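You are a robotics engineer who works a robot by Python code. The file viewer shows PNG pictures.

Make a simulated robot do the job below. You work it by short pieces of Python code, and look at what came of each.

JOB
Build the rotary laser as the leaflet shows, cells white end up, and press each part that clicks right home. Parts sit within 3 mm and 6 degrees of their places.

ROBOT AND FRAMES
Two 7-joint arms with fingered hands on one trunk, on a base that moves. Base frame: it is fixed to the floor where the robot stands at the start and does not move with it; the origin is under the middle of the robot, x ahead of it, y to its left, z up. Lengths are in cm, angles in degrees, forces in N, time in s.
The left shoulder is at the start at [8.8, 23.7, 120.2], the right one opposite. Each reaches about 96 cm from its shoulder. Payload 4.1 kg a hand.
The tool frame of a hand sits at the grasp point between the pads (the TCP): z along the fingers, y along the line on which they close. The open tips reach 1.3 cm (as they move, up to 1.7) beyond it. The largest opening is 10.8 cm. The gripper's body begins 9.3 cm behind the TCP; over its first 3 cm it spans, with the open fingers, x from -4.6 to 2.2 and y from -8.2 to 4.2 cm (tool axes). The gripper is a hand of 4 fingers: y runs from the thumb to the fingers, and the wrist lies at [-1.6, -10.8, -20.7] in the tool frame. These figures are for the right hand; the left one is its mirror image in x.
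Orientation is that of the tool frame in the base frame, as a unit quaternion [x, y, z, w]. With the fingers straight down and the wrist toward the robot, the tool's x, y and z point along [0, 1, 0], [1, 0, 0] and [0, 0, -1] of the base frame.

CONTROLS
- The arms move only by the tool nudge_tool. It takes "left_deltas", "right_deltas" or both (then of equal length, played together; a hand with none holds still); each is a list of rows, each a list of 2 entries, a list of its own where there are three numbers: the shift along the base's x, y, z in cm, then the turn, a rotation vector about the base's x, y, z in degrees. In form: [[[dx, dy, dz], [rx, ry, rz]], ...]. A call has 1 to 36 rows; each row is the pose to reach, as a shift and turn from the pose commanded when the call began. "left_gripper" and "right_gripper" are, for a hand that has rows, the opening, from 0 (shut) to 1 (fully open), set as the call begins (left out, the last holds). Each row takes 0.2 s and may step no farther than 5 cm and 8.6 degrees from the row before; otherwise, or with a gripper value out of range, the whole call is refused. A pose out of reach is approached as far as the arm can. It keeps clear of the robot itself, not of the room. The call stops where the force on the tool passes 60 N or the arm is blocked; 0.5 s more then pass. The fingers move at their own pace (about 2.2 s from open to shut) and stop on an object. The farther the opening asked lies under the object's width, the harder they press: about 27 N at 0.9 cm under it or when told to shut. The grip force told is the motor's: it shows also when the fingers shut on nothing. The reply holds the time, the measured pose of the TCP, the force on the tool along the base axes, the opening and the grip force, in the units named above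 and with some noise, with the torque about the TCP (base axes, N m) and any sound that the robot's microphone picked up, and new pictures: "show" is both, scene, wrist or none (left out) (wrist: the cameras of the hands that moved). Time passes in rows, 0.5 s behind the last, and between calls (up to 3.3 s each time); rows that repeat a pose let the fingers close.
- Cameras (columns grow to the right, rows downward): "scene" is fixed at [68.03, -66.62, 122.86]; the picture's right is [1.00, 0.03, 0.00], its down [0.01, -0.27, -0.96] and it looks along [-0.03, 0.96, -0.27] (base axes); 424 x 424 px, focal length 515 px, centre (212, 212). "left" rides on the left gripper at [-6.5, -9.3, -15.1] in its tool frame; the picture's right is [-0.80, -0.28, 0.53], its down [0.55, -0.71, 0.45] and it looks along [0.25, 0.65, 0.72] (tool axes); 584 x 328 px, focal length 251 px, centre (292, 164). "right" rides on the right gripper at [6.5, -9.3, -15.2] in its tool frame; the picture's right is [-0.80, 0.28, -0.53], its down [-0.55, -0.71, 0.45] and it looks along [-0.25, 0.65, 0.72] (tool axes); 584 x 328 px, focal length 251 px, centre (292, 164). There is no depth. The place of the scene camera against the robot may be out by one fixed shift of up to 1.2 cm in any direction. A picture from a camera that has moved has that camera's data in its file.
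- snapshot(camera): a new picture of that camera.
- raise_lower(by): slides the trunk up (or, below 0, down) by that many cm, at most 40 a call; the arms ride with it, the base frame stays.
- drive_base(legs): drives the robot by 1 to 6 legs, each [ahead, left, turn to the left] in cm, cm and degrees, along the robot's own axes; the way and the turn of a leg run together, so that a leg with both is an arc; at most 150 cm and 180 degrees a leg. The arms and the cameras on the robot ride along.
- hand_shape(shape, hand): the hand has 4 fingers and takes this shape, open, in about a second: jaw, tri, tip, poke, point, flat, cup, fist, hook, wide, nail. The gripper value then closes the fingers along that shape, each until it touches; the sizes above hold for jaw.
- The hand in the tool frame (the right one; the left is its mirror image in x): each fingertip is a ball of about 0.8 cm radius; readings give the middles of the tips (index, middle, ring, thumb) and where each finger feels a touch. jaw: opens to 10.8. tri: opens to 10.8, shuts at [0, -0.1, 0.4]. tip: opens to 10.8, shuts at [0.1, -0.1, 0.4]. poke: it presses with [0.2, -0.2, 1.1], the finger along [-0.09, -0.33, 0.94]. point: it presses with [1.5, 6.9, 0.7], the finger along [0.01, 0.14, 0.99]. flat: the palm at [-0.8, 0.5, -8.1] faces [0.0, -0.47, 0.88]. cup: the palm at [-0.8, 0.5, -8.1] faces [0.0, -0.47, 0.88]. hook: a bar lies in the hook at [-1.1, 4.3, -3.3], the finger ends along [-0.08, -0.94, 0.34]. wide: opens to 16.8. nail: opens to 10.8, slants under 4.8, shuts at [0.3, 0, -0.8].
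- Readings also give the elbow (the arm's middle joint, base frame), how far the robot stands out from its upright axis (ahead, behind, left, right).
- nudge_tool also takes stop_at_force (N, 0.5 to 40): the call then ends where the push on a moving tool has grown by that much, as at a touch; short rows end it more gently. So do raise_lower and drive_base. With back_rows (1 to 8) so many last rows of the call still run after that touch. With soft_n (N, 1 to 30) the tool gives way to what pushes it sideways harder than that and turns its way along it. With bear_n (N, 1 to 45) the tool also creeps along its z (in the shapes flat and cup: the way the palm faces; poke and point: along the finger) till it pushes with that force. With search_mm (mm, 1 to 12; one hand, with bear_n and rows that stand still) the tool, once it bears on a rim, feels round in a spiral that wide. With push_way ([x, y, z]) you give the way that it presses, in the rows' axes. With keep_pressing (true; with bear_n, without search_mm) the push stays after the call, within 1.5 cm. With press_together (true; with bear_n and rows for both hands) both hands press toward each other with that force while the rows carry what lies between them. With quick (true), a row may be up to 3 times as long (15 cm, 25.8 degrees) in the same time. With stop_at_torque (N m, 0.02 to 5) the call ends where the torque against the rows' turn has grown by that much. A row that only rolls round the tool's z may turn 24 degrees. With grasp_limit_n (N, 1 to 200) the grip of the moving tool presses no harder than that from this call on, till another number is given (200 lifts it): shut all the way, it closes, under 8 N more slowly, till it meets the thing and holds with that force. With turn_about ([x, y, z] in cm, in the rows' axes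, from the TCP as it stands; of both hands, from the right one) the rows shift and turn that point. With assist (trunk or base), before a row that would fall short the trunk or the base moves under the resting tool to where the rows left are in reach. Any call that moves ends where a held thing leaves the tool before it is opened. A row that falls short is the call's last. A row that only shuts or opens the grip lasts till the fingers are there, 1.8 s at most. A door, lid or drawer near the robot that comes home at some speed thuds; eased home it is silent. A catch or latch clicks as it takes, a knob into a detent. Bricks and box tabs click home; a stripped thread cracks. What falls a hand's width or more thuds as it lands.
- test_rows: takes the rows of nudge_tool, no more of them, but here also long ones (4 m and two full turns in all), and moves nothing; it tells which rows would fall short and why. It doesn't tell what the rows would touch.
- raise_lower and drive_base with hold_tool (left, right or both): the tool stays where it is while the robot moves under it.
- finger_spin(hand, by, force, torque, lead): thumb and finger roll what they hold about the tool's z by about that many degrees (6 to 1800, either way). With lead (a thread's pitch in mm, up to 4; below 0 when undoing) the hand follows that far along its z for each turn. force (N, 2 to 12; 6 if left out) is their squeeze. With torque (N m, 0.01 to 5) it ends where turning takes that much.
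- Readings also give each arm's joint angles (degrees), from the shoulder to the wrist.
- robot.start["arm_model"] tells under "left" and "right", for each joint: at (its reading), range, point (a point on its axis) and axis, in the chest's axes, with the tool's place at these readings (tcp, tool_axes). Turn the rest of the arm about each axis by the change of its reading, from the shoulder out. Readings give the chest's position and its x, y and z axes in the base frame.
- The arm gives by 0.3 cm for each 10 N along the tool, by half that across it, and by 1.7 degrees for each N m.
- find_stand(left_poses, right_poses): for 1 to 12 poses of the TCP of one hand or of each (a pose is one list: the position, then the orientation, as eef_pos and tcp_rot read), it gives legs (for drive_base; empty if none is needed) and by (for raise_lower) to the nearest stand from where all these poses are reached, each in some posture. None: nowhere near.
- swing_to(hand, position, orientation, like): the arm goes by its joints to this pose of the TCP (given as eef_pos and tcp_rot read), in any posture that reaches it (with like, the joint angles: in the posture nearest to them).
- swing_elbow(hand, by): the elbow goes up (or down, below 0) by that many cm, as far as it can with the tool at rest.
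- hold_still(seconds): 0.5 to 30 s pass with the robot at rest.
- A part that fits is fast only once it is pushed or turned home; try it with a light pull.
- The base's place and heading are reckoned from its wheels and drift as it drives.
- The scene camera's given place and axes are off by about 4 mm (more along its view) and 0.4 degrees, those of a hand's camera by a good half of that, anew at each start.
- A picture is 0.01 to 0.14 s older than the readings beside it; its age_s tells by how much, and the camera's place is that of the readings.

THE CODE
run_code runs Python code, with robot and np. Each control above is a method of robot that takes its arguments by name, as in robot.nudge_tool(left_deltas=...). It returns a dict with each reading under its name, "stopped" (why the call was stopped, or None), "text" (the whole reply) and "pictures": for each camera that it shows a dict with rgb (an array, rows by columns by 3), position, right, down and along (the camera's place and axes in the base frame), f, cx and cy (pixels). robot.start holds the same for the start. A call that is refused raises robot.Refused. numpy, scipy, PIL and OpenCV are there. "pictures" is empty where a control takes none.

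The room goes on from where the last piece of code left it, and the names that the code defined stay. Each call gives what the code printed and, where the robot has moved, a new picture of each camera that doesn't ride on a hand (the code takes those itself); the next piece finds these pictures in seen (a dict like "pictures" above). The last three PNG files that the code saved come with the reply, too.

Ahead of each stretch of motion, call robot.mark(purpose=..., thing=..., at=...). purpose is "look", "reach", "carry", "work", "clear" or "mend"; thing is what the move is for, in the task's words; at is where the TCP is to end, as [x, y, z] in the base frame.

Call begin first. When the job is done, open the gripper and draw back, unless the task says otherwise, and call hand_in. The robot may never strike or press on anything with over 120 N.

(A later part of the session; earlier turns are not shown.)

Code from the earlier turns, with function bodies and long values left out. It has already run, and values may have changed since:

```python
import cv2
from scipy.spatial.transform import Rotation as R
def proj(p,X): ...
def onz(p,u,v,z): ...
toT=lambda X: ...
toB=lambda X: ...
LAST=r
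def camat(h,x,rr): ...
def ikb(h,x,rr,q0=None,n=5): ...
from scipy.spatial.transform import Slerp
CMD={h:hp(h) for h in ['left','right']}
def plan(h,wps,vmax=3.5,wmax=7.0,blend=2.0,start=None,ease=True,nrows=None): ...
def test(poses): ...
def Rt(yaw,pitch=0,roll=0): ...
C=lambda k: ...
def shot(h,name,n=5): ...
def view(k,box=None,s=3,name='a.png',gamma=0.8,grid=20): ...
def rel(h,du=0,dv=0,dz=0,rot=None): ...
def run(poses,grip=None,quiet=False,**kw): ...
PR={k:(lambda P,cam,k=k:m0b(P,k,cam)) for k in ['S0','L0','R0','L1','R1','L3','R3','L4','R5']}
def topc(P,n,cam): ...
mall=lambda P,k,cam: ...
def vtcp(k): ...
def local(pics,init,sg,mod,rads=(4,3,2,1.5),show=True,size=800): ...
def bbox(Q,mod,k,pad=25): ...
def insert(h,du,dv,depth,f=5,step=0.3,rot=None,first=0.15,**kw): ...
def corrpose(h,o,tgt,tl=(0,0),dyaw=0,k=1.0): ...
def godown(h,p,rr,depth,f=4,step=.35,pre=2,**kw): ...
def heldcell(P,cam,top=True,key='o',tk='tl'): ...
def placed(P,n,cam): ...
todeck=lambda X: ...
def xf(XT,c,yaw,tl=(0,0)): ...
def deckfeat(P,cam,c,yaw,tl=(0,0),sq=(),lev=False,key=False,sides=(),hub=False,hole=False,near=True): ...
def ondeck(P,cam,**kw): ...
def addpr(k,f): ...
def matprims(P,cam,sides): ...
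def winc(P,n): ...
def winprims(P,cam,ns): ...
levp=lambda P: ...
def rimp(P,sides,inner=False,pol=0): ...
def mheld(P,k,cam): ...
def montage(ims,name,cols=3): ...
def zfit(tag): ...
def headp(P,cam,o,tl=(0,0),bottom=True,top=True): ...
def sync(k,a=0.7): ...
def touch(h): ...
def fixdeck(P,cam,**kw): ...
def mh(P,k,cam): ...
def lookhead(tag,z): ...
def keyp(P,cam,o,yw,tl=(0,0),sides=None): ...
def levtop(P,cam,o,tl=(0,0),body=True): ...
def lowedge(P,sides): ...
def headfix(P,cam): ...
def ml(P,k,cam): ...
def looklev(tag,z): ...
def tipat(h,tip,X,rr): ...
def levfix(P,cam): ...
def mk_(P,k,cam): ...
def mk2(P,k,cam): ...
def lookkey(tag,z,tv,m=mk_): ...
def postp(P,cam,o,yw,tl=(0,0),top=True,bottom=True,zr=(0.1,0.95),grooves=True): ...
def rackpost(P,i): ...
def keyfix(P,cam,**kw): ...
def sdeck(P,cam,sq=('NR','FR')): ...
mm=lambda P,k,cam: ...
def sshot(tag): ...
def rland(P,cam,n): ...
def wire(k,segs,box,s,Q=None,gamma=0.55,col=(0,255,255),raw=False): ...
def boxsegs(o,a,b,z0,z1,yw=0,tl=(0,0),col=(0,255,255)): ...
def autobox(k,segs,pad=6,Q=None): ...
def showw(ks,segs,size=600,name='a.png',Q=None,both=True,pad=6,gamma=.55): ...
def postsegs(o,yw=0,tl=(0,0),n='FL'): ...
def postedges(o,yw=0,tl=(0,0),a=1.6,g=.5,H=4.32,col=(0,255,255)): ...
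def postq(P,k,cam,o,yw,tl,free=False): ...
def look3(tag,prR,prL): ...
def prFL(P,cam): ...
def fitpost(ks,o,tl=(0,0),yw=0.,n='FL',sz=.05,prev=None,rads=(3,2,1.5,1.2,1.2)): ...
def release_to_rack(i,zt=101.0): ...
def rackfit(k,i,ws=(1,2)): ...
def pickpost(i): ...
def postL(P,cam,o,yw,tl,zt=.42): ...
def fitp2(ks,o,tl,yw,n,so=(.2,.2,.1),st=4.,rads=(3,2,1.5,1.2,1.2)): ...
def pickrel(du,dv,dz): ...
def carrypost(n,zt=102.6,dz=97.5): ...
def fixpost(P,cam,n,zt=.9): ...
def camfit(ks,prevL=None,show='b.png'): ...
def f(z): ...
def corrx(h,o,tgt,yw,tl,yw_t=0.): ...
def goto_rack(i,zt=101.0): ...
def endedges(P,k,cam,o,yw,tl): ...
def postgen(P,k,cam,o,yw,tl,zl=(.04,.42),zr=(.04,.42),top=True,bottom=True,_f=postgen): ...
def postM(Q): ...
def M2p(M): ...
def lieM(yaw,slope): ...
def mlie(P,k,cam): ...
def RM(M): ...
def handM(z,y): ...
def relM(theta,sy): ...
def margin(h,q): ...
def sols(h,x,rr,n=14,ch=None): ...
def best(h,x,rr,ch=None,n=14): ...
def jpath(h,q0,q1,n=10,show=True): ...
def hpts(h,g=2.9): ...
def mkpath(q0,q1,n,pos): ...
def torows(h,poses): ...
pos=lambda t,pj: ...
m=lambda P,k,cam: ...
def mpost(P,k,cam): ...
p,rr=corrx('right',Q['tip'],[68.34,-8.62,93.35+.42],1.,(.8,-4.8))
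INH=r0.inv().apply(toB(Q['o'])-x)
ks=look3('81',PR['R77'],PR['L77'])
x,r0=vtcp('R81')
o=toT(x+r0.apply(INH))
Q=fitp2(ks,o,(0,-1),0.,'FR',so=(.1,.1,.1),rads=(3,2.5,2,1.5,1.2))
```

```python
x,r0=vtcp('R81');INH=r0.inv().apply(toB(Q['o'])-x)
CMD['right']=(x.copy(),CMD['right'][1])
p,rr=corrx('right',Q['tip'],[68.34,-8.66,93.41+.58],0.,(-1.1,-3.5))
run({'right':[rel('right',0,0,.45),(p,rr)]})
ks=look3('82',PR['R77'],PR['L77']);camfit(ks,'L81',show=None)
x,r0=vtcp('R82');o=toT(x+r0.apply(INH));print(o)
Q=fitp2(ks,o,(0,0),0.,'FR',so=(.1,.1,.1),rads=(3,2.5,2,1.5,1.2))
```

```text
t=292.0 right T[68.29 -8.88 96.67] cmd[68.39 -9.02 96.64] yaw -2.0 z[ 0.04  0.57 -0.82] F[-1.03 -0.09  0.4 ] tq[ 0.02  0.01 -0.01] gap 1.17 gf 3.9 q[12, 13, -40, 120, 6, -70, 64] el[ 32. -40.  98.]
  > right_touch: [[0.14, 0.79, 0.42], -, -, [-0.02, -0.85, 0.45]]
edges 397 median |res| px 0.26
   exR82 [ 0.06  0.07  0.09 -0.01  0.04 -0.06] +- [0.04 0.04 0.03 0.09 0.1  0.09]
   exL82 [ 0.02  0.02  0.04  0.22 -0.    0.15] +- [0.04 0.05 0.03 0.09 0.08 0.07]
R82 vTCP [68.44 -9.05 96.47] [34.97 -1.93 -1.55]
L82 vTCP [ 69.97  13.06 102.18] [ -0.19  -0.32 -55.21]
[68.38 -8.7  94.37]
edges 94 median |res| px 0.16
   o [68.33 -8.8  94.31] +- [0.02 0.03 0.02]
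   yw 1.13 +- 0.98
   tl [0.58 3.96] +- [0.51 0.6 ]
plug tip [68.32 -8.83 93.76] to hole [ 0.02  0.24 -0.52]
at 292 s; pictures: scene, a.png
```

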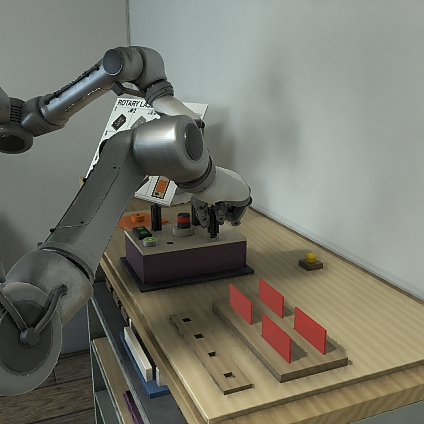

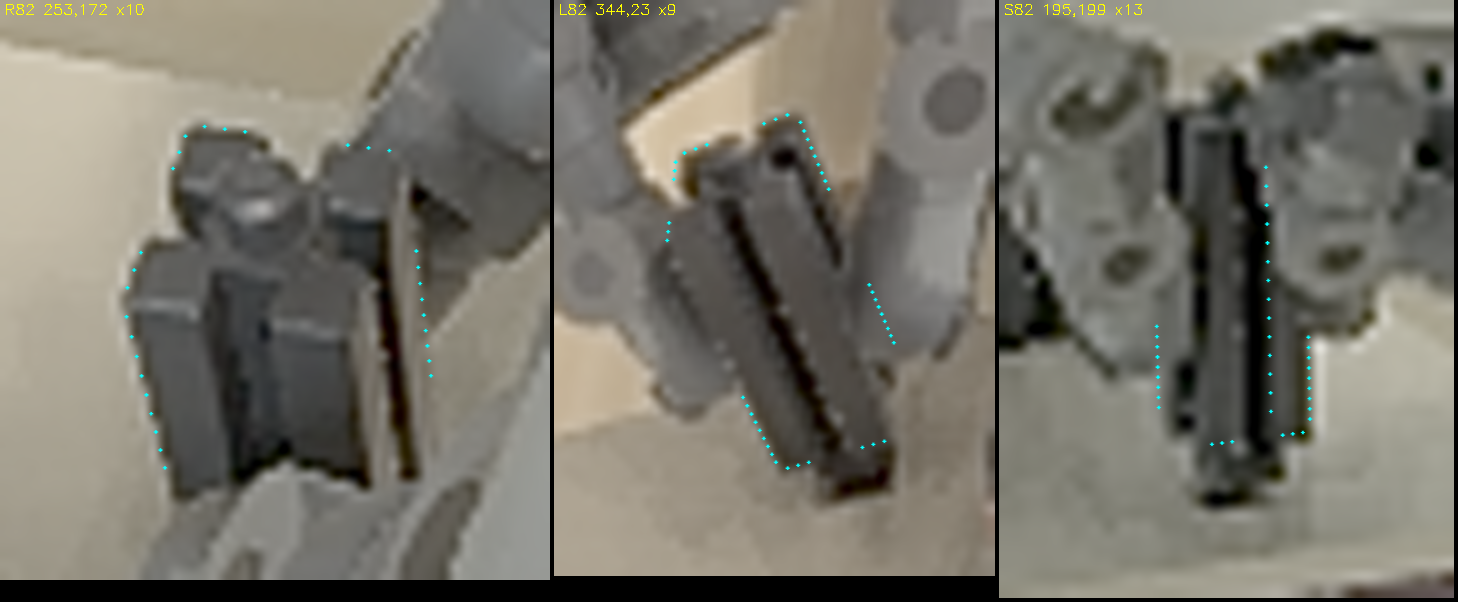

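```python
x,r0=vtcp('R82');INH=r0.inv().apply(toB(Q['o'])-x)
CMD['right']=(x.copy(),CMD['right'][1])
p,rr=corrx('right',Q['tip'],[68.34,-8.6,93.55],.8,(.4,3.8))
run({'right':plan('right',[(p,rr)],ease=False,nrows=2)})
ks=look3('83',PR['R77'],PR['L77']);camfit(ks,'L82',show=None)
x,r0=vtcp('R83');o=toT(x+r0.apply(INH));print(o)
Q=fitp2(ks,o,(0,0),0.,'FR',so=(.1,.1,.1),rads=(3,2.5,2,1.5,1.2))
```

```text
t=293.0 right T[68.46 -8.74 96.39] cmd[68.43 -9.   96.23] yaw -3.0 z[ 0.05  0.63 -0.78] F[0.33 0.73 0.3 ] tq[0.02 0.   0.01] gap 1.17 gf 4.0 q[10, 12, -39, 119, 7, -66, 64] el[ 31. -40.  98.]
  > right_touch: [[0.11, 0.81, 0.43], -, -, [0.01, -0.82, 0.38]]
edges 395 median |res| px 0.25
   exR83 [ 0.04  0.06  0.05 -0.02  0.02 -0.07] +- [0.04 0.04 0.03 0.09 0.1  0.1 ]
   exL83 [ 0.04  0.03  0.03  0.23 -0.01  0.15] +- [0.04 0.05 0.03 0.09 0.08 0.07]
R83 vTCP [68.46 -8.88 96.21] [38.75 -2.46 -2.37]
L83 vTCP [ 69.99  13.06 102.15] [ -0.21  -0.33 -55.22]
[68.36 -8.49 94.08]
edges 93 median |res| px 0.17
   o [68.34 -8.51 94.08] +- [0.02 0.04 0.03]
   yw 0.14 +- 0.99
   tl [0.65 0.49] +- [0.54 0.61]
plug tip [68.33 -8.51 93.53] to hole [ 0.01 -0.08 -0.29]
at 293 s; pictures: scene, a.png
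```

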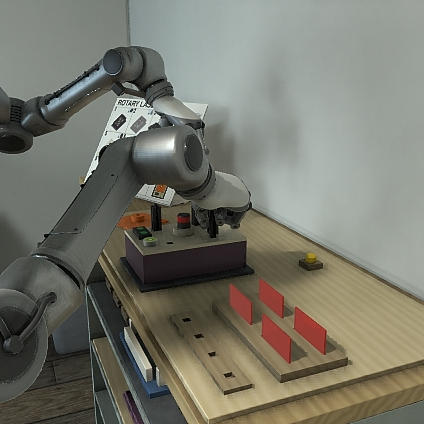

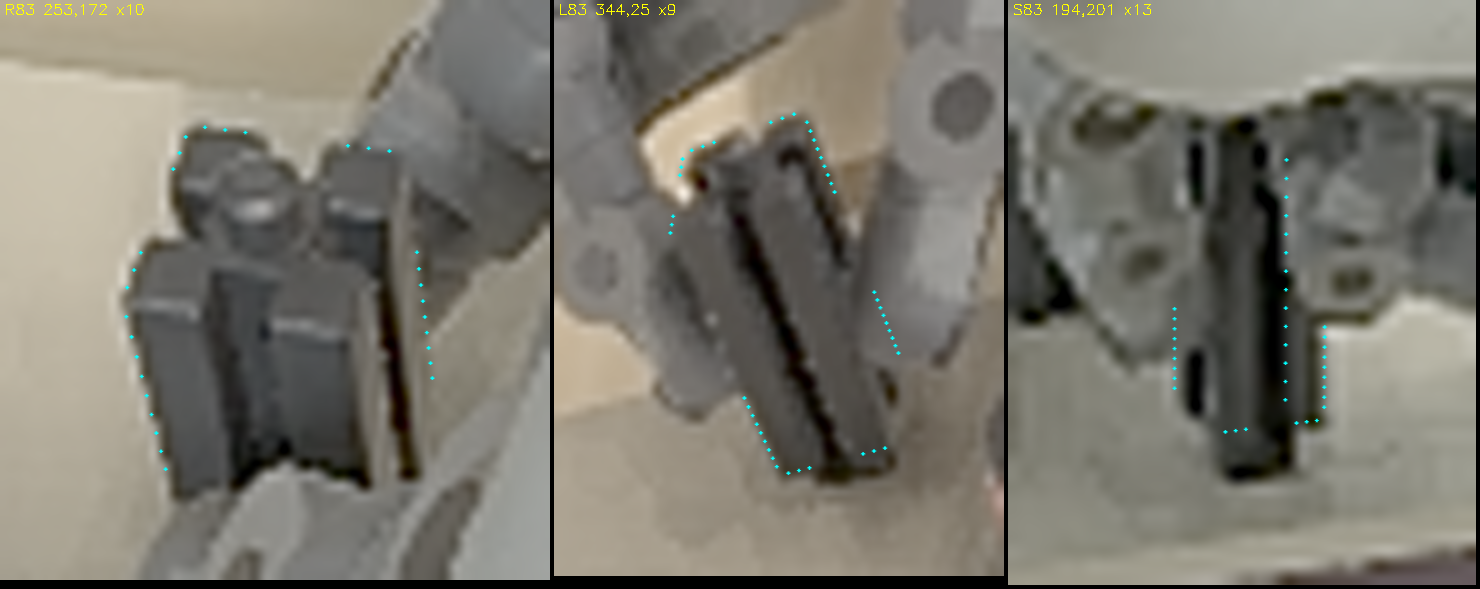

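```python
x,r0=vtcp('R83');INH=r0.inv().apply(toB(Q['o'])-x)
run({'right':[rel('right',0,-.1,0)]})
ks=look3('84',PR['R77'],PR['L77']);camfit(ks,'L83',show=None)
x,r0=vtcp('R84');o=toT(x+r0.apply(INH));print(o)
Q=fitp2(ks,o,(0,0),0.,'FR',so=(.1,.1,.1),rads=(3,2.5,2,1.5,1.2))
```

```text
t=293.7 right T[68.21 -8.83 96.42] cmd[68.43 -9.1  96.23] yaw -3.0 z[ 0.05  0.63 -0.78] F[ 0.14 -0.17 -0.6 ] tq[ 0.    0.03 -0.01] gap 1.17 gf 4.6 q[10, 13, -38, 120, 7, -66, 64] el[ 31. -40.  98.]
  > right_touch: [[0.19, 0.79, 0.41], -, -, [0.01, -0.85, 0.44]]
edges 395 median |res| px 0.26
   exR84 [ 0.   -0.02  0.06  0.01  0.01 -0.03] +- [0.04 0.04 0.03 0.09 0.1  0.1 ]
   exL84 [ 0.04  0.02  0.03  0.24 -0.02  0.15] +- [0.04 0.05 0.03 0.09 0.08 0.07]
R84 vTCP [68.46 -9.06 96.31] [38.76 -2.67 -2.35]
L84 vTCP [ 69.98  13.06 102.16] [ -0.2   -0.35 -55.21]
[68.35 -8.69 94.17]
edges 94 median |res| px 0.09
   o [68.37 -8.69 94.17] +- [0.02 0.03 0.02]
   yw 0.24 +- 0.94
   tl [0.3  0.58] +- [0.5 0.6]
plug tip [68.36 -8.7  93.62] to hole [-0.02  0.1  -0.38]
at 294 s; pictures: scene, a.png
```

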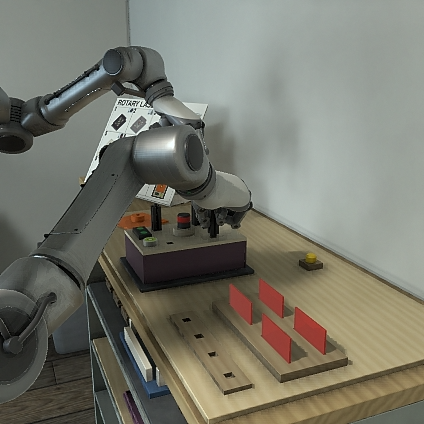

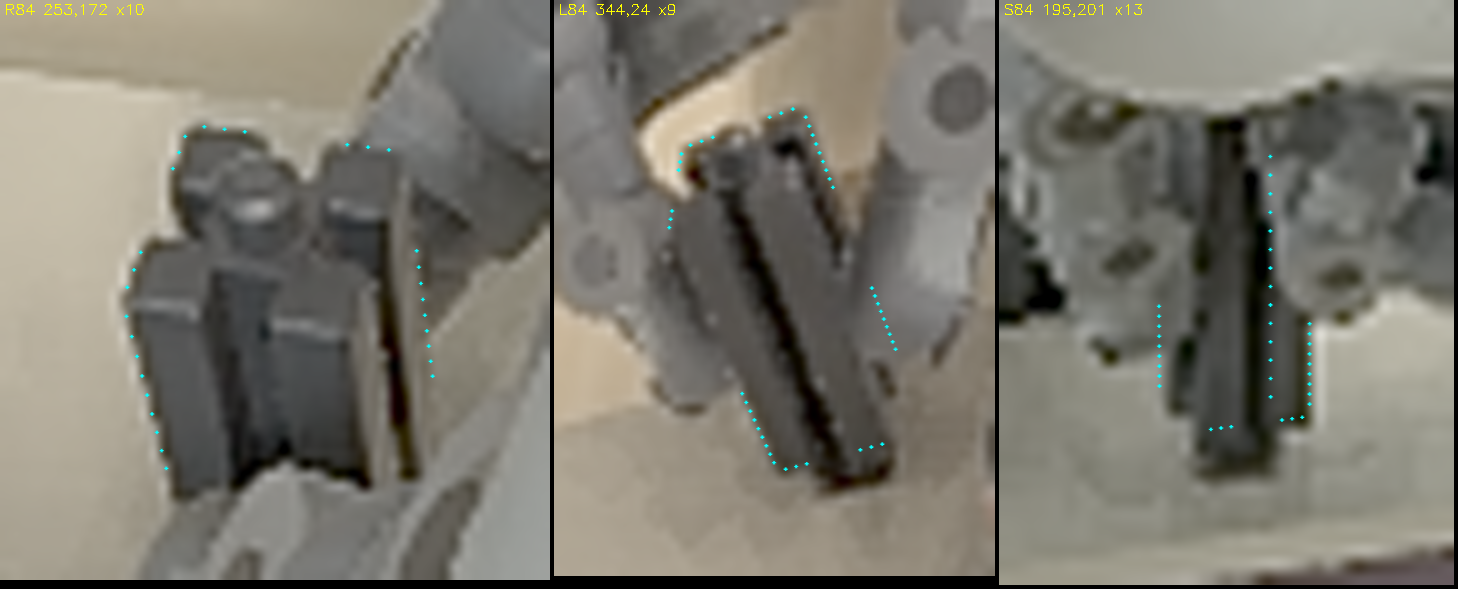

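```python
r=insert('right',-.01,.03,0.7,f=2.5,step=.14,first=.1)
ks=look3('85',PR['R77'],PR['L77']);camfit(ks,'L84',show=None)
x,r0=vtcp('R85');o=toT(x+r0.apply(INH));print(o)
Q=fitp2(ks,o,(0,0),0.,'FR',so=(.1,.1,.2),rads=(3,2.5,2,1.5,1.2))
```

```text
t=295.4 right T[68.45 -8.85 95.81] cmd[68.42 -9.07 95.53] yaw -3.0 z[ 0.05  0.63 -0.78] F[-0.38 -0.6   1.2 ] tq[-0.01 -0.02 -0.04] gap 0.98 gf 3.9 q[9, 12, -39, 119, 7, -64, 64] el[ 30. -40.  97.]
  > right_touch: [[0.09, 0.76, 0.49], -, -, [-0.02, -0.84, 0.35]]
edges 395 median |res| px 0.26
   exR85 [ 0.18  0.13  0.07 -0.03  0.07 -0.08] +- [0.04 0.03 0.03 0.09 0.1  0.1 ]
   exL85 [ 0.03  0.03  0.03  0.24 -0.01  0.15] +- [0.04 0.05 0.03 0.09 0.08 0.07]
R85 vTCP [68.5  -9.03 95.69] [38.87 -2.47 -2.38]
L85 vTCP [ 69.96  13.06 102.17] [ -0.19  -0.34 -55.22]
[68.38 -8.65 93.56]
edges 97 median |res| px 0.18
   o [68.36 -8.66 93.53] +- [0.02 0.04 0.03]
   yw 1.39 +- 1.07
   tl [2.13 1.78] +- [0.65 0.63]
plug tip [68.34 -8.68 92.99] to hole [0.01 0.08 0.25]
at 295 s; pictures: scene, a.png
```

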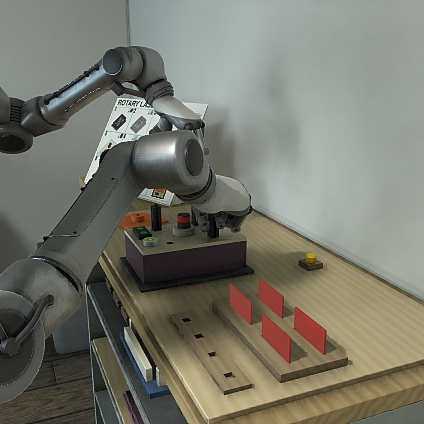

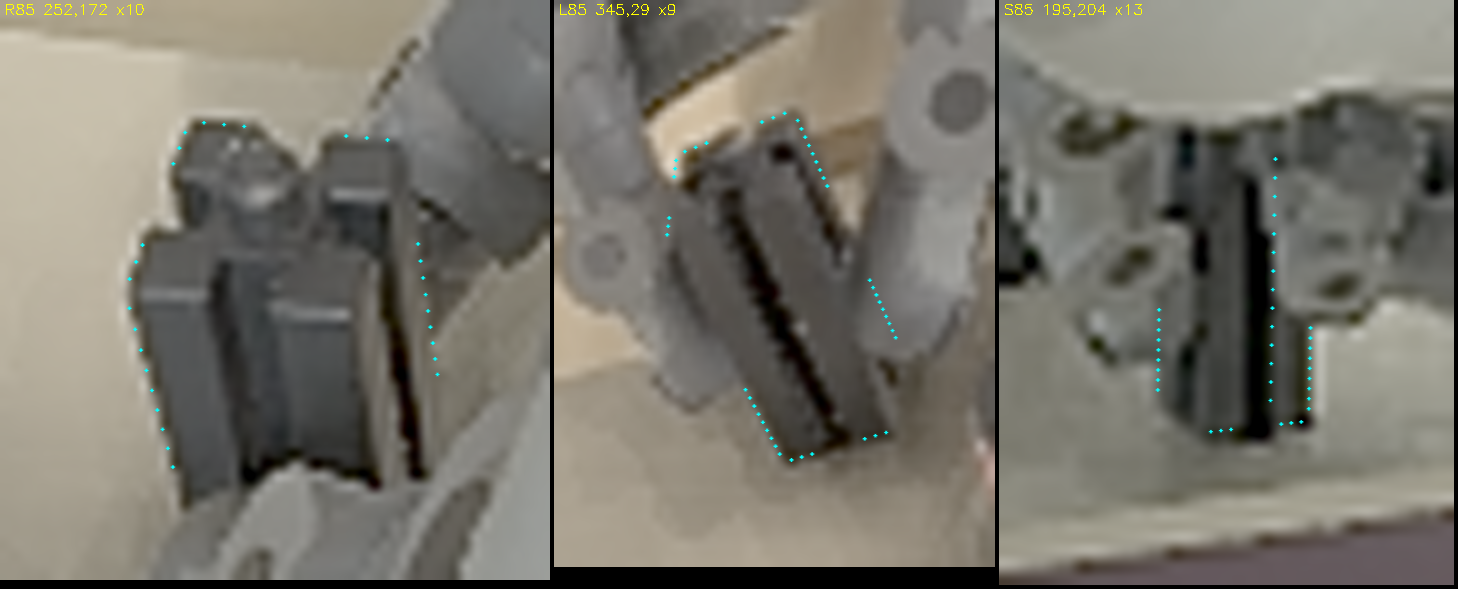

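```python
r=run({'right':[rel('right',-.02,0,-.2),rel('right',-.04,0,-.4)]})
```

```text
t=296.3 right T[68.22 -8.81 95.56] cmd[68.38 -9.07 95.13] yaw -3.0 z[ 0.05  0.63 -0.77] F[ 0.19 -0.3   7.1 ] tq[ 0.04  0.   -0.04] gap 1.0 gf 4.2 q[9, 12, -39, 118, 7, -64, 64] el[ 30. -40.  98.]
  > right_touch: [[0.0, 0.77, 0.53], -, -, [0.13, -0.81, 0.29]]
  > heard: snap
at 296 s; pictures: scene
```

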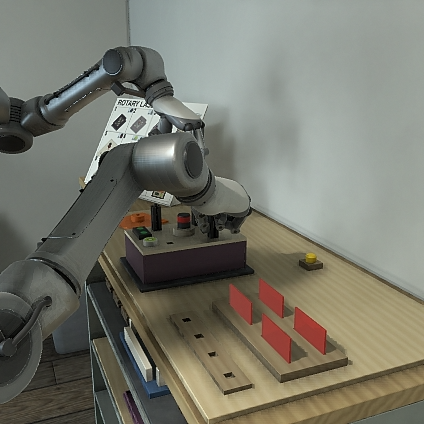

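```python
r=run({'right':[rel('right',0,0,.2),rel('right',0,0,.38),rel('right',0,0,.5),rel('right',0,0,.5)]});print(LAST['right_fingertips'])
```

```text
t=297.6 right T[68.3  -8.84 95.83] cmd[68.38 -9.07 95.63] yaw -3.0 z[ 0.05  0.63 -0.78] F[ 2.4 -1.5 -1.7] tq[ 0.01 -0.   -0.02] gap 0.92 gf 3.6 q[9, 12, -39, 119, 6, -65, 64] el[ 30. -40.  98.]
  > right_touch: [[0.14, 0.8, 0.55], -, -, [0.14, -0.67, 0.4]]
[[0.18, 1.41, 0.5], [-0.81, -0.35, -6.01], [-2.74, -0.66, -6.75], [-0.01, -1.34, 0.29]]
at 298 s; pictures: scene
```

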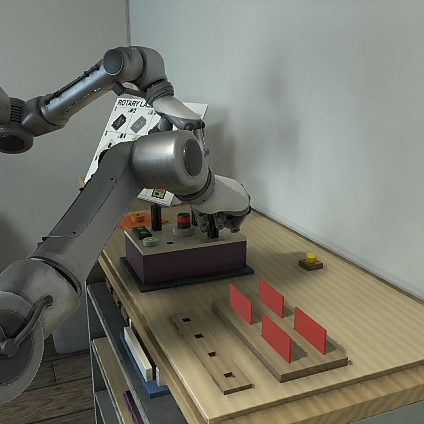

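```python
robot.mark(purpose="clear",thing="a post",at=(CMD['right'][0]+toB([0,-4,4])).tolist())
r=run({'right':[rel('right',.03,0,-.06)]*3},grip={'right':.3});print(LAST['right_fingertips'])
shot('left','L86');view('L86',(320,10,480,140),6,'a.png')
# which pose shows most of the floor round the table's right front corner?
from matplotlib.path import Path as MP
handpoly=MP([(262,235),(283,190),(310,150),(347,110),(360,95),(390,95),(555,168),(584,150),(584,328),(485,328),(398,228),(335,280),(265,258)])
uu,vv=np.meshgrid(np.arange(10,100,3.),np.arange(-115,-10,3.));FP=np.stack([uu.ravel(),vv.ravel(),0*uu.ravel()],1)
FP=FP[~((FP[:,0]>52)&(FP[:,1]>-47))&(np.hypot(FP[:,0]-15,FP[:,1]+10)>30)&(FP[:,0]<95)];wt=np.exp(-np.hypot(FP[:,0]-52,FP[:,1]+48)/25)
def cover(p,rr):
    cam=camat('right',toB(p),rr);uv=proj(cam,toB(FP));c=toT(cam['position'])
    ok=((toB(FP)-cam['position'])@cam['along']>1)&(uv>3).all(1)&(uv<[581,325]).all(1)&~handpoly.contains_points(uv)
    for t in np.linspace(0,1,25):
        X=c*(1-t)+FP*t;ok&=~((X[:,0]>51)&(X[:,1]>-48)&(X[:,2]<86))
    return ok
res=[]
for yaw in(-40,-20,0,20,40):
  for pitch in(0,-20,-40):
    for roll in(-20,0,20,40):
      for p in[(50,-60,100),(52,-70,100),(45,-65,100)]:
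        rr=Rt(yaw,pitch,roll);res.append(((cover(p,rr)*wt).sum()/wt.sum(),yaw,pitch,roll,p,toT(rr.as_matrix()[:,2]).round(2)))
res.sort(key=lambda t:-t[0]);[print(x) for x in res[:12]]
print([x for x in res if x[2]==0][:5])
```

```text
t=299.7 right T[68.34 -8.89 95.79] cmd[68.41 -9.07 95.57] yaw -3.0 z[ 0.05  0.63 -0.78] F[ 0.18 -0.08  0.4 ] tq[-0.01  0.   -0.04] gap 3.33 gf 0.1 q[9, 12, -39, 119, 7, -65, 64] el[ 30. -40.  98.]
  > right_mean force: [-0.08, -0.08, 0.16]
[[0.0, 2.4, 0.35], [-0.9, -0.33, -5.23], [-2.65, -0.8, -5.94], [-0.19, -2.41, 0.32]]
Traceback (most recent call last):
  File "code192", line 5, in <module>
    from matplotlib.path import Path as MP
ModuleNotFoundError: No module named 'matplotlib'
at 300 s; pictures: scene, a.png
```

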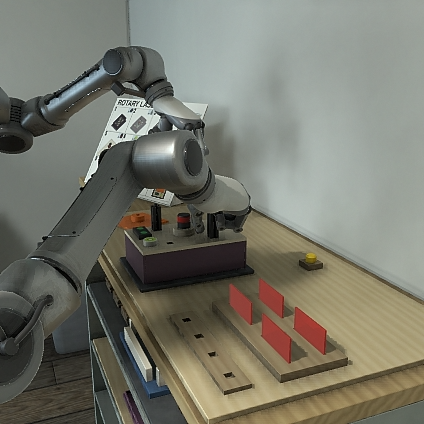

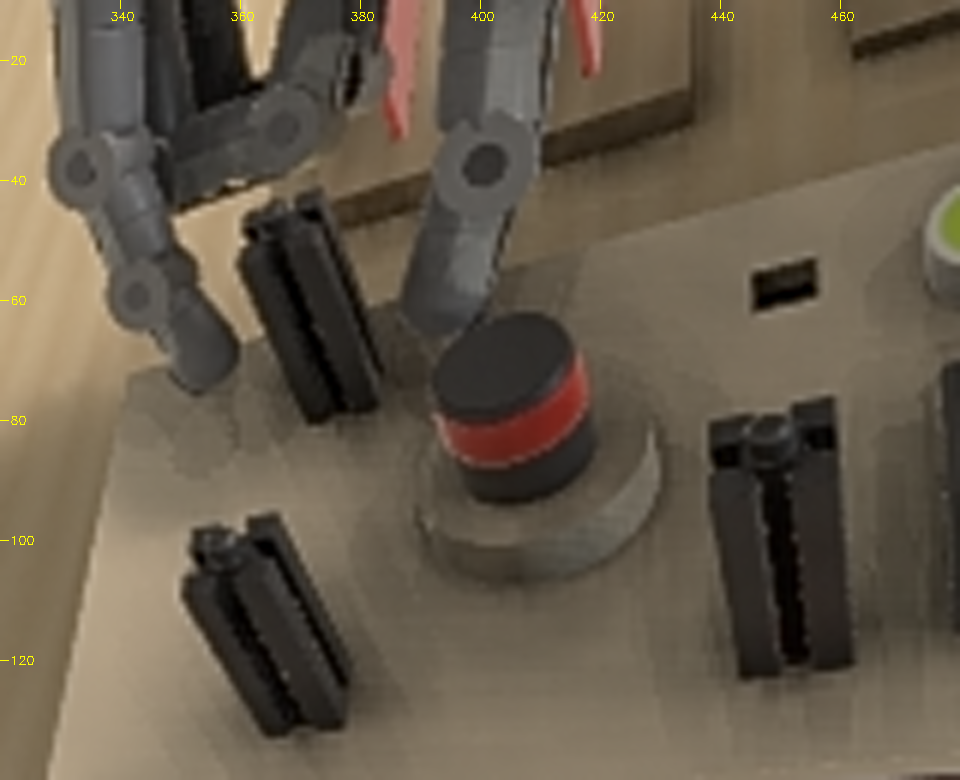

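```python
HM=np.zeros((328,584),np.uint8);cv2.fillPoly(HM,[np.array([(262,235),(283,190),(310,150),(347,110),(360,95),(390,95),(555,168),(584,150),(584,328),(485,328),(398,228),(335,280),(265,258)])],1)
uu,vv=np.meshgrid(np.arange(10,100,3.),np.arange(-115,-10,3.));FP=np.stack([uu.ravel(),vv.ravel(),0*uu.ravel()],1)
FP=FP[~((FP[:,0]>52)&(FP[:,1]>-47))&(np.hypot(FP[:,0]-15,FP[:,1]+10)>30)&(FP[:,0]<95)];wt=np.exp(-np.hypot(FP[:,0]-52,FP[:,1]+48)/25)
def cover(p,rr):
    cam=camat('right',toB(p),rr);uv=proj(cam,toB(FP));c=toT(cam['position']);iv=np.clip(uv,0,[583,327]).astype(int)
    ok=((toB(FP)-cam['position'])@cam['along']>1)&(uv>3).all(1)&(uv<[581,325]).all(1)&(HM[iv[:,1],iv[:,0]]==0)
    for t in np.linspace(0,1,25):
        X=c*(1-t)+FP*t;ok&=~((X[:,0]>51)&(X[:,1]>-48)&(X[:,2]<86))
    return ok
res=[]
for yaw in(-60,-40,-20,0,20,40,60,90):
  for pitch in(20,0,-20,-40,-60):
    for roll in(-40,-20,0,20,40):
      for p in[(50,-60,100),(52,-70,100),(45,-65,100)]:
        rr=Rt(yaw,pitch,roll);res.append((round((cover(p,rr)*wt).sum()/wt.sum(),2),yaw,pitch,roll,p,toT(rr.as_matrix()[:,2]).round(2)))
res.sort(key=lambda t:-t[0]);[print(x) for x in res[:14]]
print([x for x in res if x[2]==0][:4]);print([x for x in res if x[2]==20][:4])
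```

```text
(np.float64(0.94), -20, 20, -20, (50, -60, 100), array([-0.42, -0.21, -0.88]))
(np.float64(0.94), -20, 20, 0, (52, -70, 100), array([-0.32,  0.12, -0.94]))
(np.float64(0.94), 0, 20, -20, (50, -60, 100), array([-0.32, -0.34, -0.88]))
(np.float64(0.94), 0, 20, -20, (45, -65, 100), array([-0.32, -0.34, -0.88]))
(np.float64(0.94), 20, 20, -20, (45, -65, 100), array([-0.19, -0.43, -0.88]))
(np.float64(0.94), 40, 20, -20, (45, -65, 100), array([-0.03, -0.47, -0.88]))
(np.float64(0.94), 60, 20, -20, (45, -65, 100), array([ 0.14, -0.45, -0.88]))
(np.float64(0.93), -60, 20, -20, (45, -65, 100), array([-0.46,  0.11, -0.88]))
(np.float64(0.93), -60, 20, 0, (45, -65, 100), array([-0.17,  0.3 , -0.94]))
(np.float64(0.93), -40, 20, -20, (45, -65, 100), array([-0.47, -0.06, -0.88]))
(np.float64(0.93), -40, 20, 0, (45, -65, 100), array([-0.26,  0.22, -0.94]))
(np.float64(0.93), 20, 20, -20, (50, -60, 100), array([-0.19, -0.43, -0.88]))
(np.float64(0.92), -20, 20, -20, (45, -65, 100), array([-0.42, -0.21, -0.88]))
(np.float64(0.92), -20, 20, 0, (45, -65, 100), array([-0.32,  0.12, -0.94]))
[(np.float64(0.71), 20, 0, 0, (45, -65, 100), array([ 0.,  0., -1.])), (np.float64(0.71), 60, 0, 0, (52, -70, 100), array([ 0.,  0., -1.])), (np.float64(0.71), 90, 0, 0, (52, -70, 100), array([ 0.,  0., -1.])), (np.float64(0.7), 0, 0, 0, (45, -65, 100), array([ 0.,  0., -1.]))]
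[(np.float64(0.94), -20, 20, -20, (50, -60, 100), array([-0.42, -0.21, -0.88])), (np.float64(0.94), -20, 20, 0, (52, -70, 100), array([-0.32,  0.12, -0.94])), (np.float64(0.94), 0, 20, -20, (50, -60, 100), array([-0.32, -0.34, -0.88])), (np.float64(0.94), 0, 20, -20, (45, -65, 100), array([-0.32, -0.34, -0.88]))]
at 300 s; pictures: none, as the robot has not moved
```

```python
c,cr=CMD['right'];cT=toT(c)
for yaw,pitch,roll,p in[(20,20,0,(50,-66,100)),(20,20,-20,(48,-62,100)),(45,20,-10,(48,-65,100)),(0,20,0,(52,-68,100)),(60,20,-10,(48,-66,98))]:
    rr=Rt(yaw,pitch,roll);sl=Slerp([0,1],R.concatenate([cr,rr]))
    ps=plan('right',[(toB(cT+[0,-2.5,3]),cr,1.6),(toB(cT+[-2,-10,6]),sl(.15),3.5),(toB(p),rr)],vmax=4.6,wmax=7.5)
    print(yaw,pitch,roll,p,round((cover(p,rr)*wt).sum()/wt.sum(),2),ikb('right',toB(p),rr,n=8));test({'right':ps})
```

```text
20 20 0 (50, -66, 100) 0.9 (array([-28.45,  75.52,  14.26, 123.33,  73.52, -68.14,   0.15]), np.float64(0.00029207240489087597), array([ 41.22, -59.28, 126.84]))
18 rows: every row is in reach
right fingertips at the last pose, as now bent (base frame): [[73.8, -38.3, 99.0], [73.9, -39.5, 105.2], [75.1, -40.8, 106.1], [70.7, -41.6, 100.8]]
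20 20 -20 (48, -62, 100) 0.94 (array([ -13.01,   31.19,   20.05,  139.69,   31.4 , -106.85,  -24.81]), np.float64(0.00016619642469324852), array([ 36.3 , -43.69, 102.67]))
17 rows: every row is in reach
right fingertips at the last pose, as now bent (base frame): [[70.5, -35.6, 99.1], [69.2, -35.3, 105.2], [70.3, -36.3, 106.7], [67.4, -38.8, 100.8]]
45 20 -10 (48, -65, 100) 0.95 (array([-42.05,  82.94,  16.78, 130.42,  71.01, -54.61, -21.99]), np.float64(0.0005395419461460114), array([ 39.96, -60.35, 133.02]))
18 rows: every row is in reach
right fingertips at the last pose, as now bent (base frame): [[70.9, -37.7, 99.0], [70.6, -38.4, 105.3], [72.1, -38.9, 106.5], [69.4, -42.0, 100.8]]
0 20 0 (52, -68, 100) 0.91 (array([-22.61,  70.32,  13.59, 120.  ,  65.86, -74.74,  17.44]), np.float64(0.0002133396046608659), array([ 41.81, -58.11, 123.04]))
18 rows: every row is in reach
right fingertips at the last pose, as now bent (base frame): [[76.9, -39.9, 99.0], [76.6, -41.1, 105.2], [77.2, -42.8, 106.1], [72.9, -41.9, 100.8]]
60 20 -10 (48, -66, 98) 0.96 (array([-46.65,  92.61,  13.2 , 126.17,  80.45, -42.05, -40.66]), np.float64(0.0010369958773329023), array([ 43.07, -59.46, 138.22]))
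18 rows: every row is in reach
right fingertips at the last pose, as now bent (base frame): [[70.8, -38.5, 97.0], [70.6, -39.2, 103.3], [72.2, -39.4, 104.5], [70.5, -43.0, 98.8]]
at 300 s; pictures: scene
```

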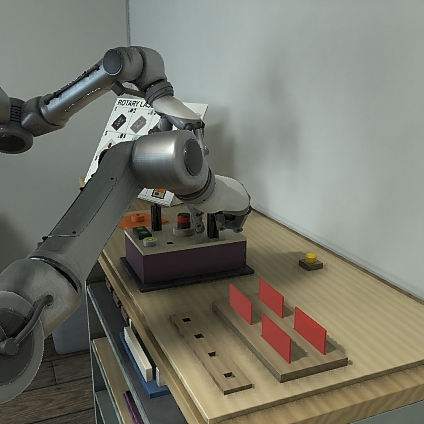

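```python
for uv in[(307,277),(363,307),(395,327)]: print(toT(onz(C('R74'),*uv,0)))
p,rr=(48,-65,100),Rt(45,20,-10);sl=Slerp([0,1],R.concatenate([cr,rr]))
ps=plan('right',[(toB(cT+[0,-2.5,3]),cr,1.6),(toB(cT+[-2,-10,6]),sl(.15),3.5),(toB(p),rr)],vmax=4.6,wmax=7.5)
if max(toT(onz(C('R74'),*uv,0))[1] for uv in[(307,277),(363,307)])<-95 or True:
    robot.mark(purpose="mend",thing="the fallen post (looking for it)",at=toB(p).tolist())
    r=run({'right':ps})
    shot('right','R87',8);shot('left','L87');view('R87',(0,0,584,328),3,'a.png',gamma=.6);view('L87',None,3,'b.png')
```

```text
[  96.33 -102.97   -0.  ]
[  96.49 -141.57    0.  ]
[  95.14 -166.48    0.  ]
t=304.3 right T[ 47.91 -64.81 100.31] cmd[ 48. -65. 100.] yaw 44.8 z[-0.12 -0.36 -0.93] F[0.09 0.94 0.  ] tq[0.   0.03 0.03] gap 3.33 gf 0.1 q[-41, 80, 18, 132, 70, -58, -22] el[ 11. -71. 132.]
at 304 s; pictures: scene, a.png, b.png
```

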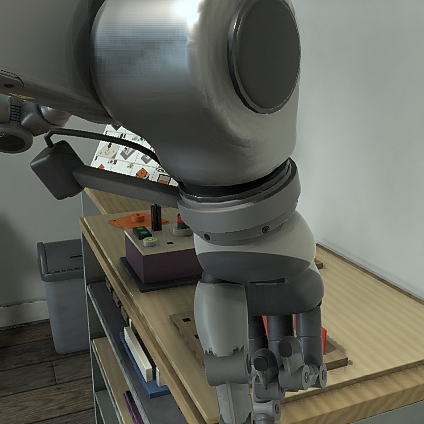

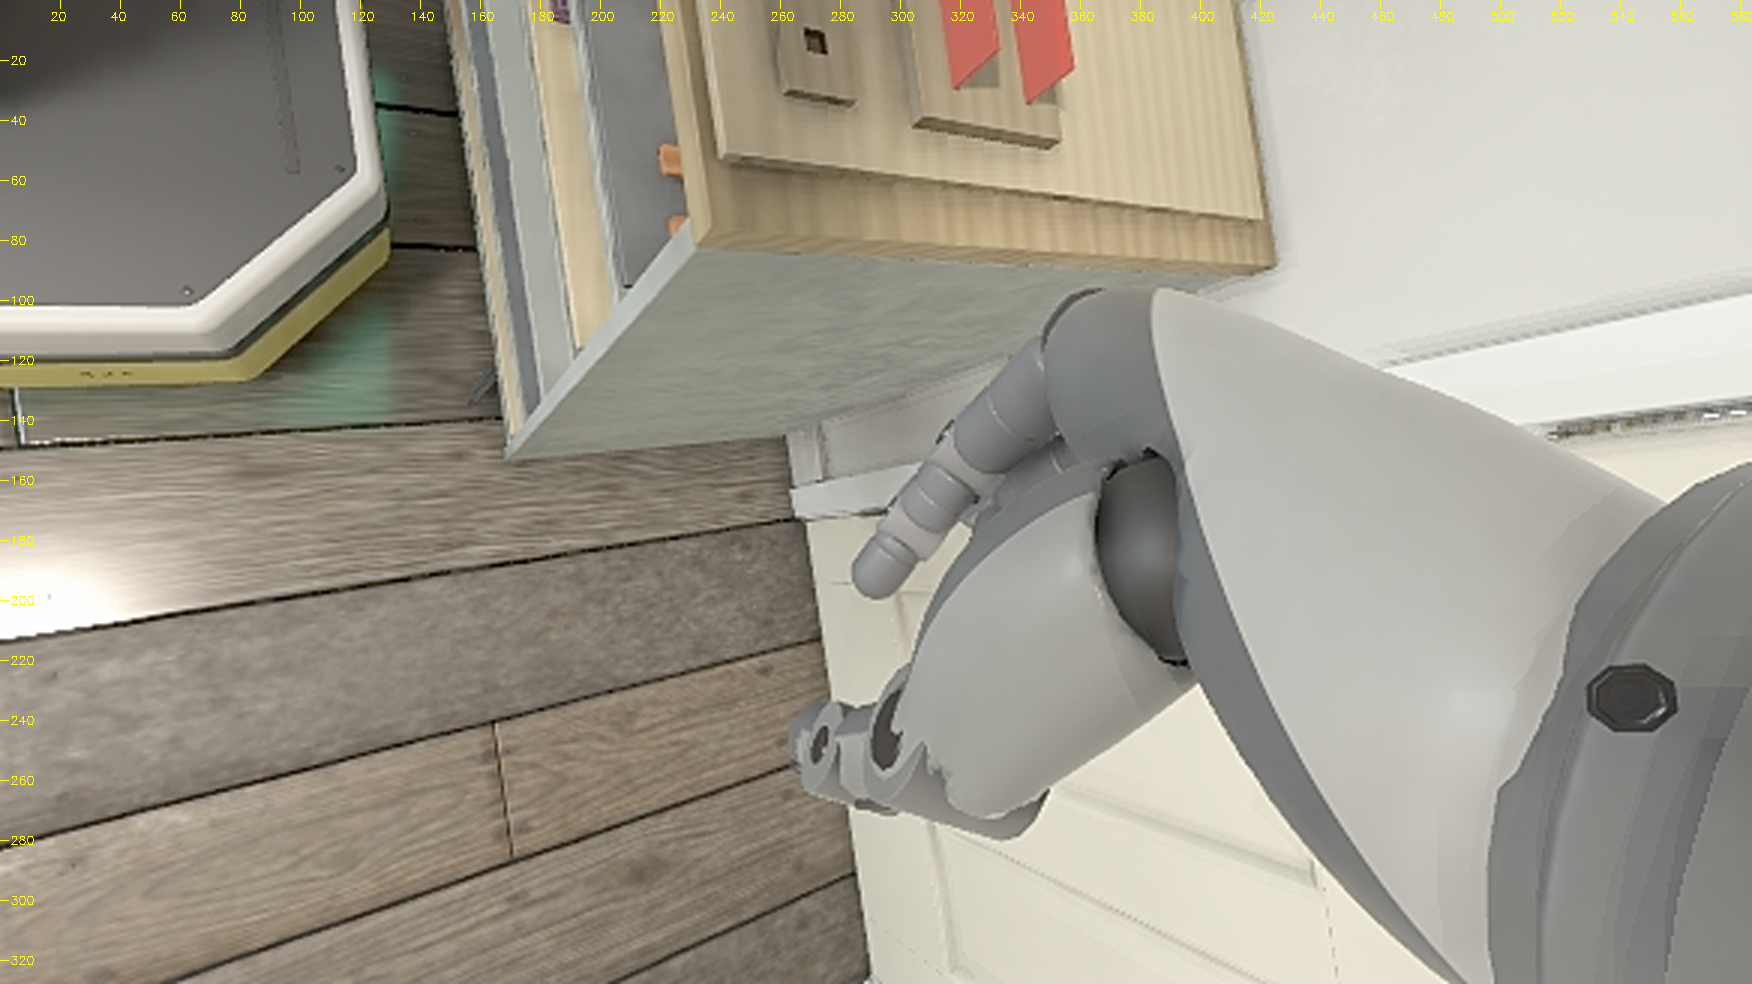

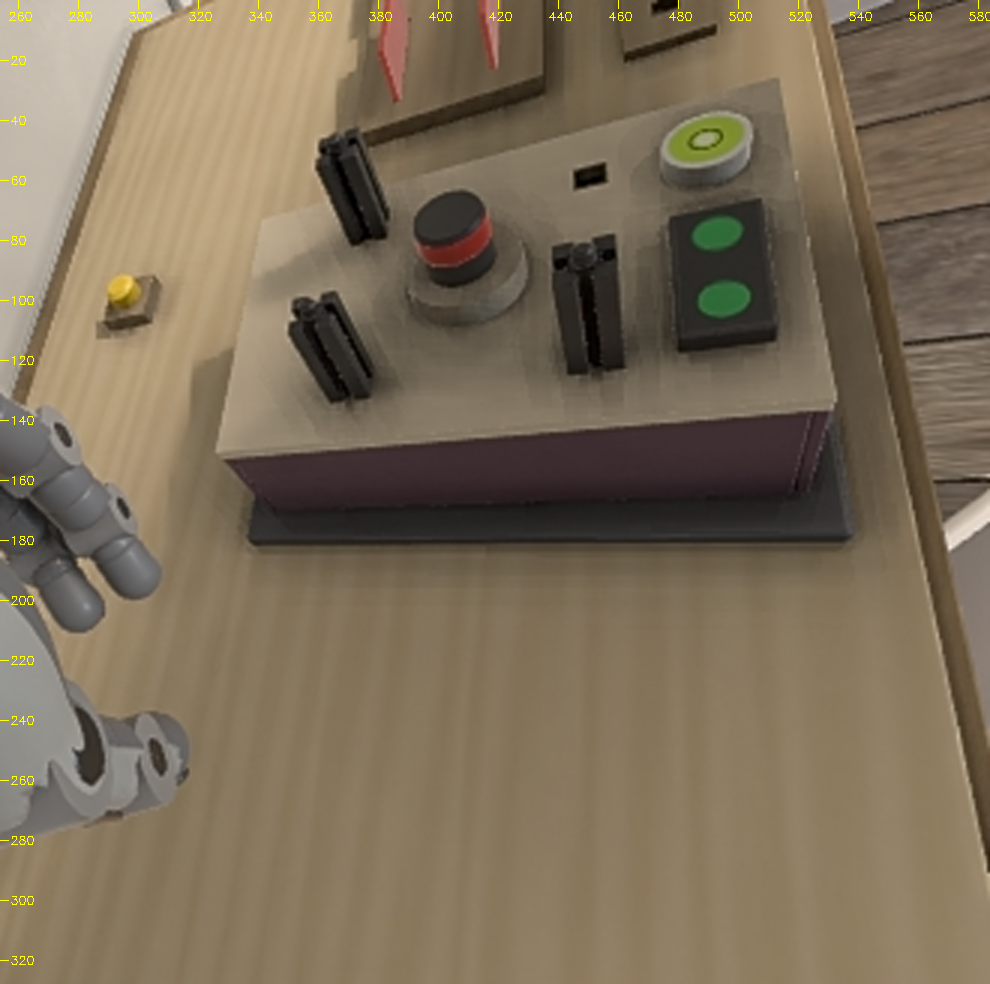

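```python
view('R87',(130,95,210,165),14,'a.png',gamma=.55,grid=5)
view('R87',(100,0,260,170),7,'b.png',gamma=.6,grid=10)
c=C('R87');print(toT(c['position']))
for nm,uv,z in [('post a',(157,134),.8),('post b',(165,124),.8),('side panel foot',(169,153),0),('panel back',(262,145),0),('front foot',(150,20),0),('front foot2',(162,100),0),('top corner',(236,78),85.7),('base fr',(130,85),3),('base r',(83,127),3),('base r2',(5,128),3)]: print(nm,toT(onz(c,*uv,z)))
```

```text
[ 38.85 -61.31 116.35]
post a [ 48.42 -40.21   0.8 ]
post b [ 51.91 -36.17   0.8 ]
side panel foot [ 51.92 -48.36   0.  ]
panel back [ 95.3  -48.51   0.  ]
front foot [52.05  8.55  0.  ]
front foot2 [ 52.19 -25.74   0.  ]
top corner [ 51.43 -48.9   85.7 ]
base fr [ 41.39 -20.89   3.  ]
base r [ 25.34 -36.75   3.  ]
base r2 [  6.22 -36.24   3.  ]
at 304 s; pictures: a.png, b.png
```

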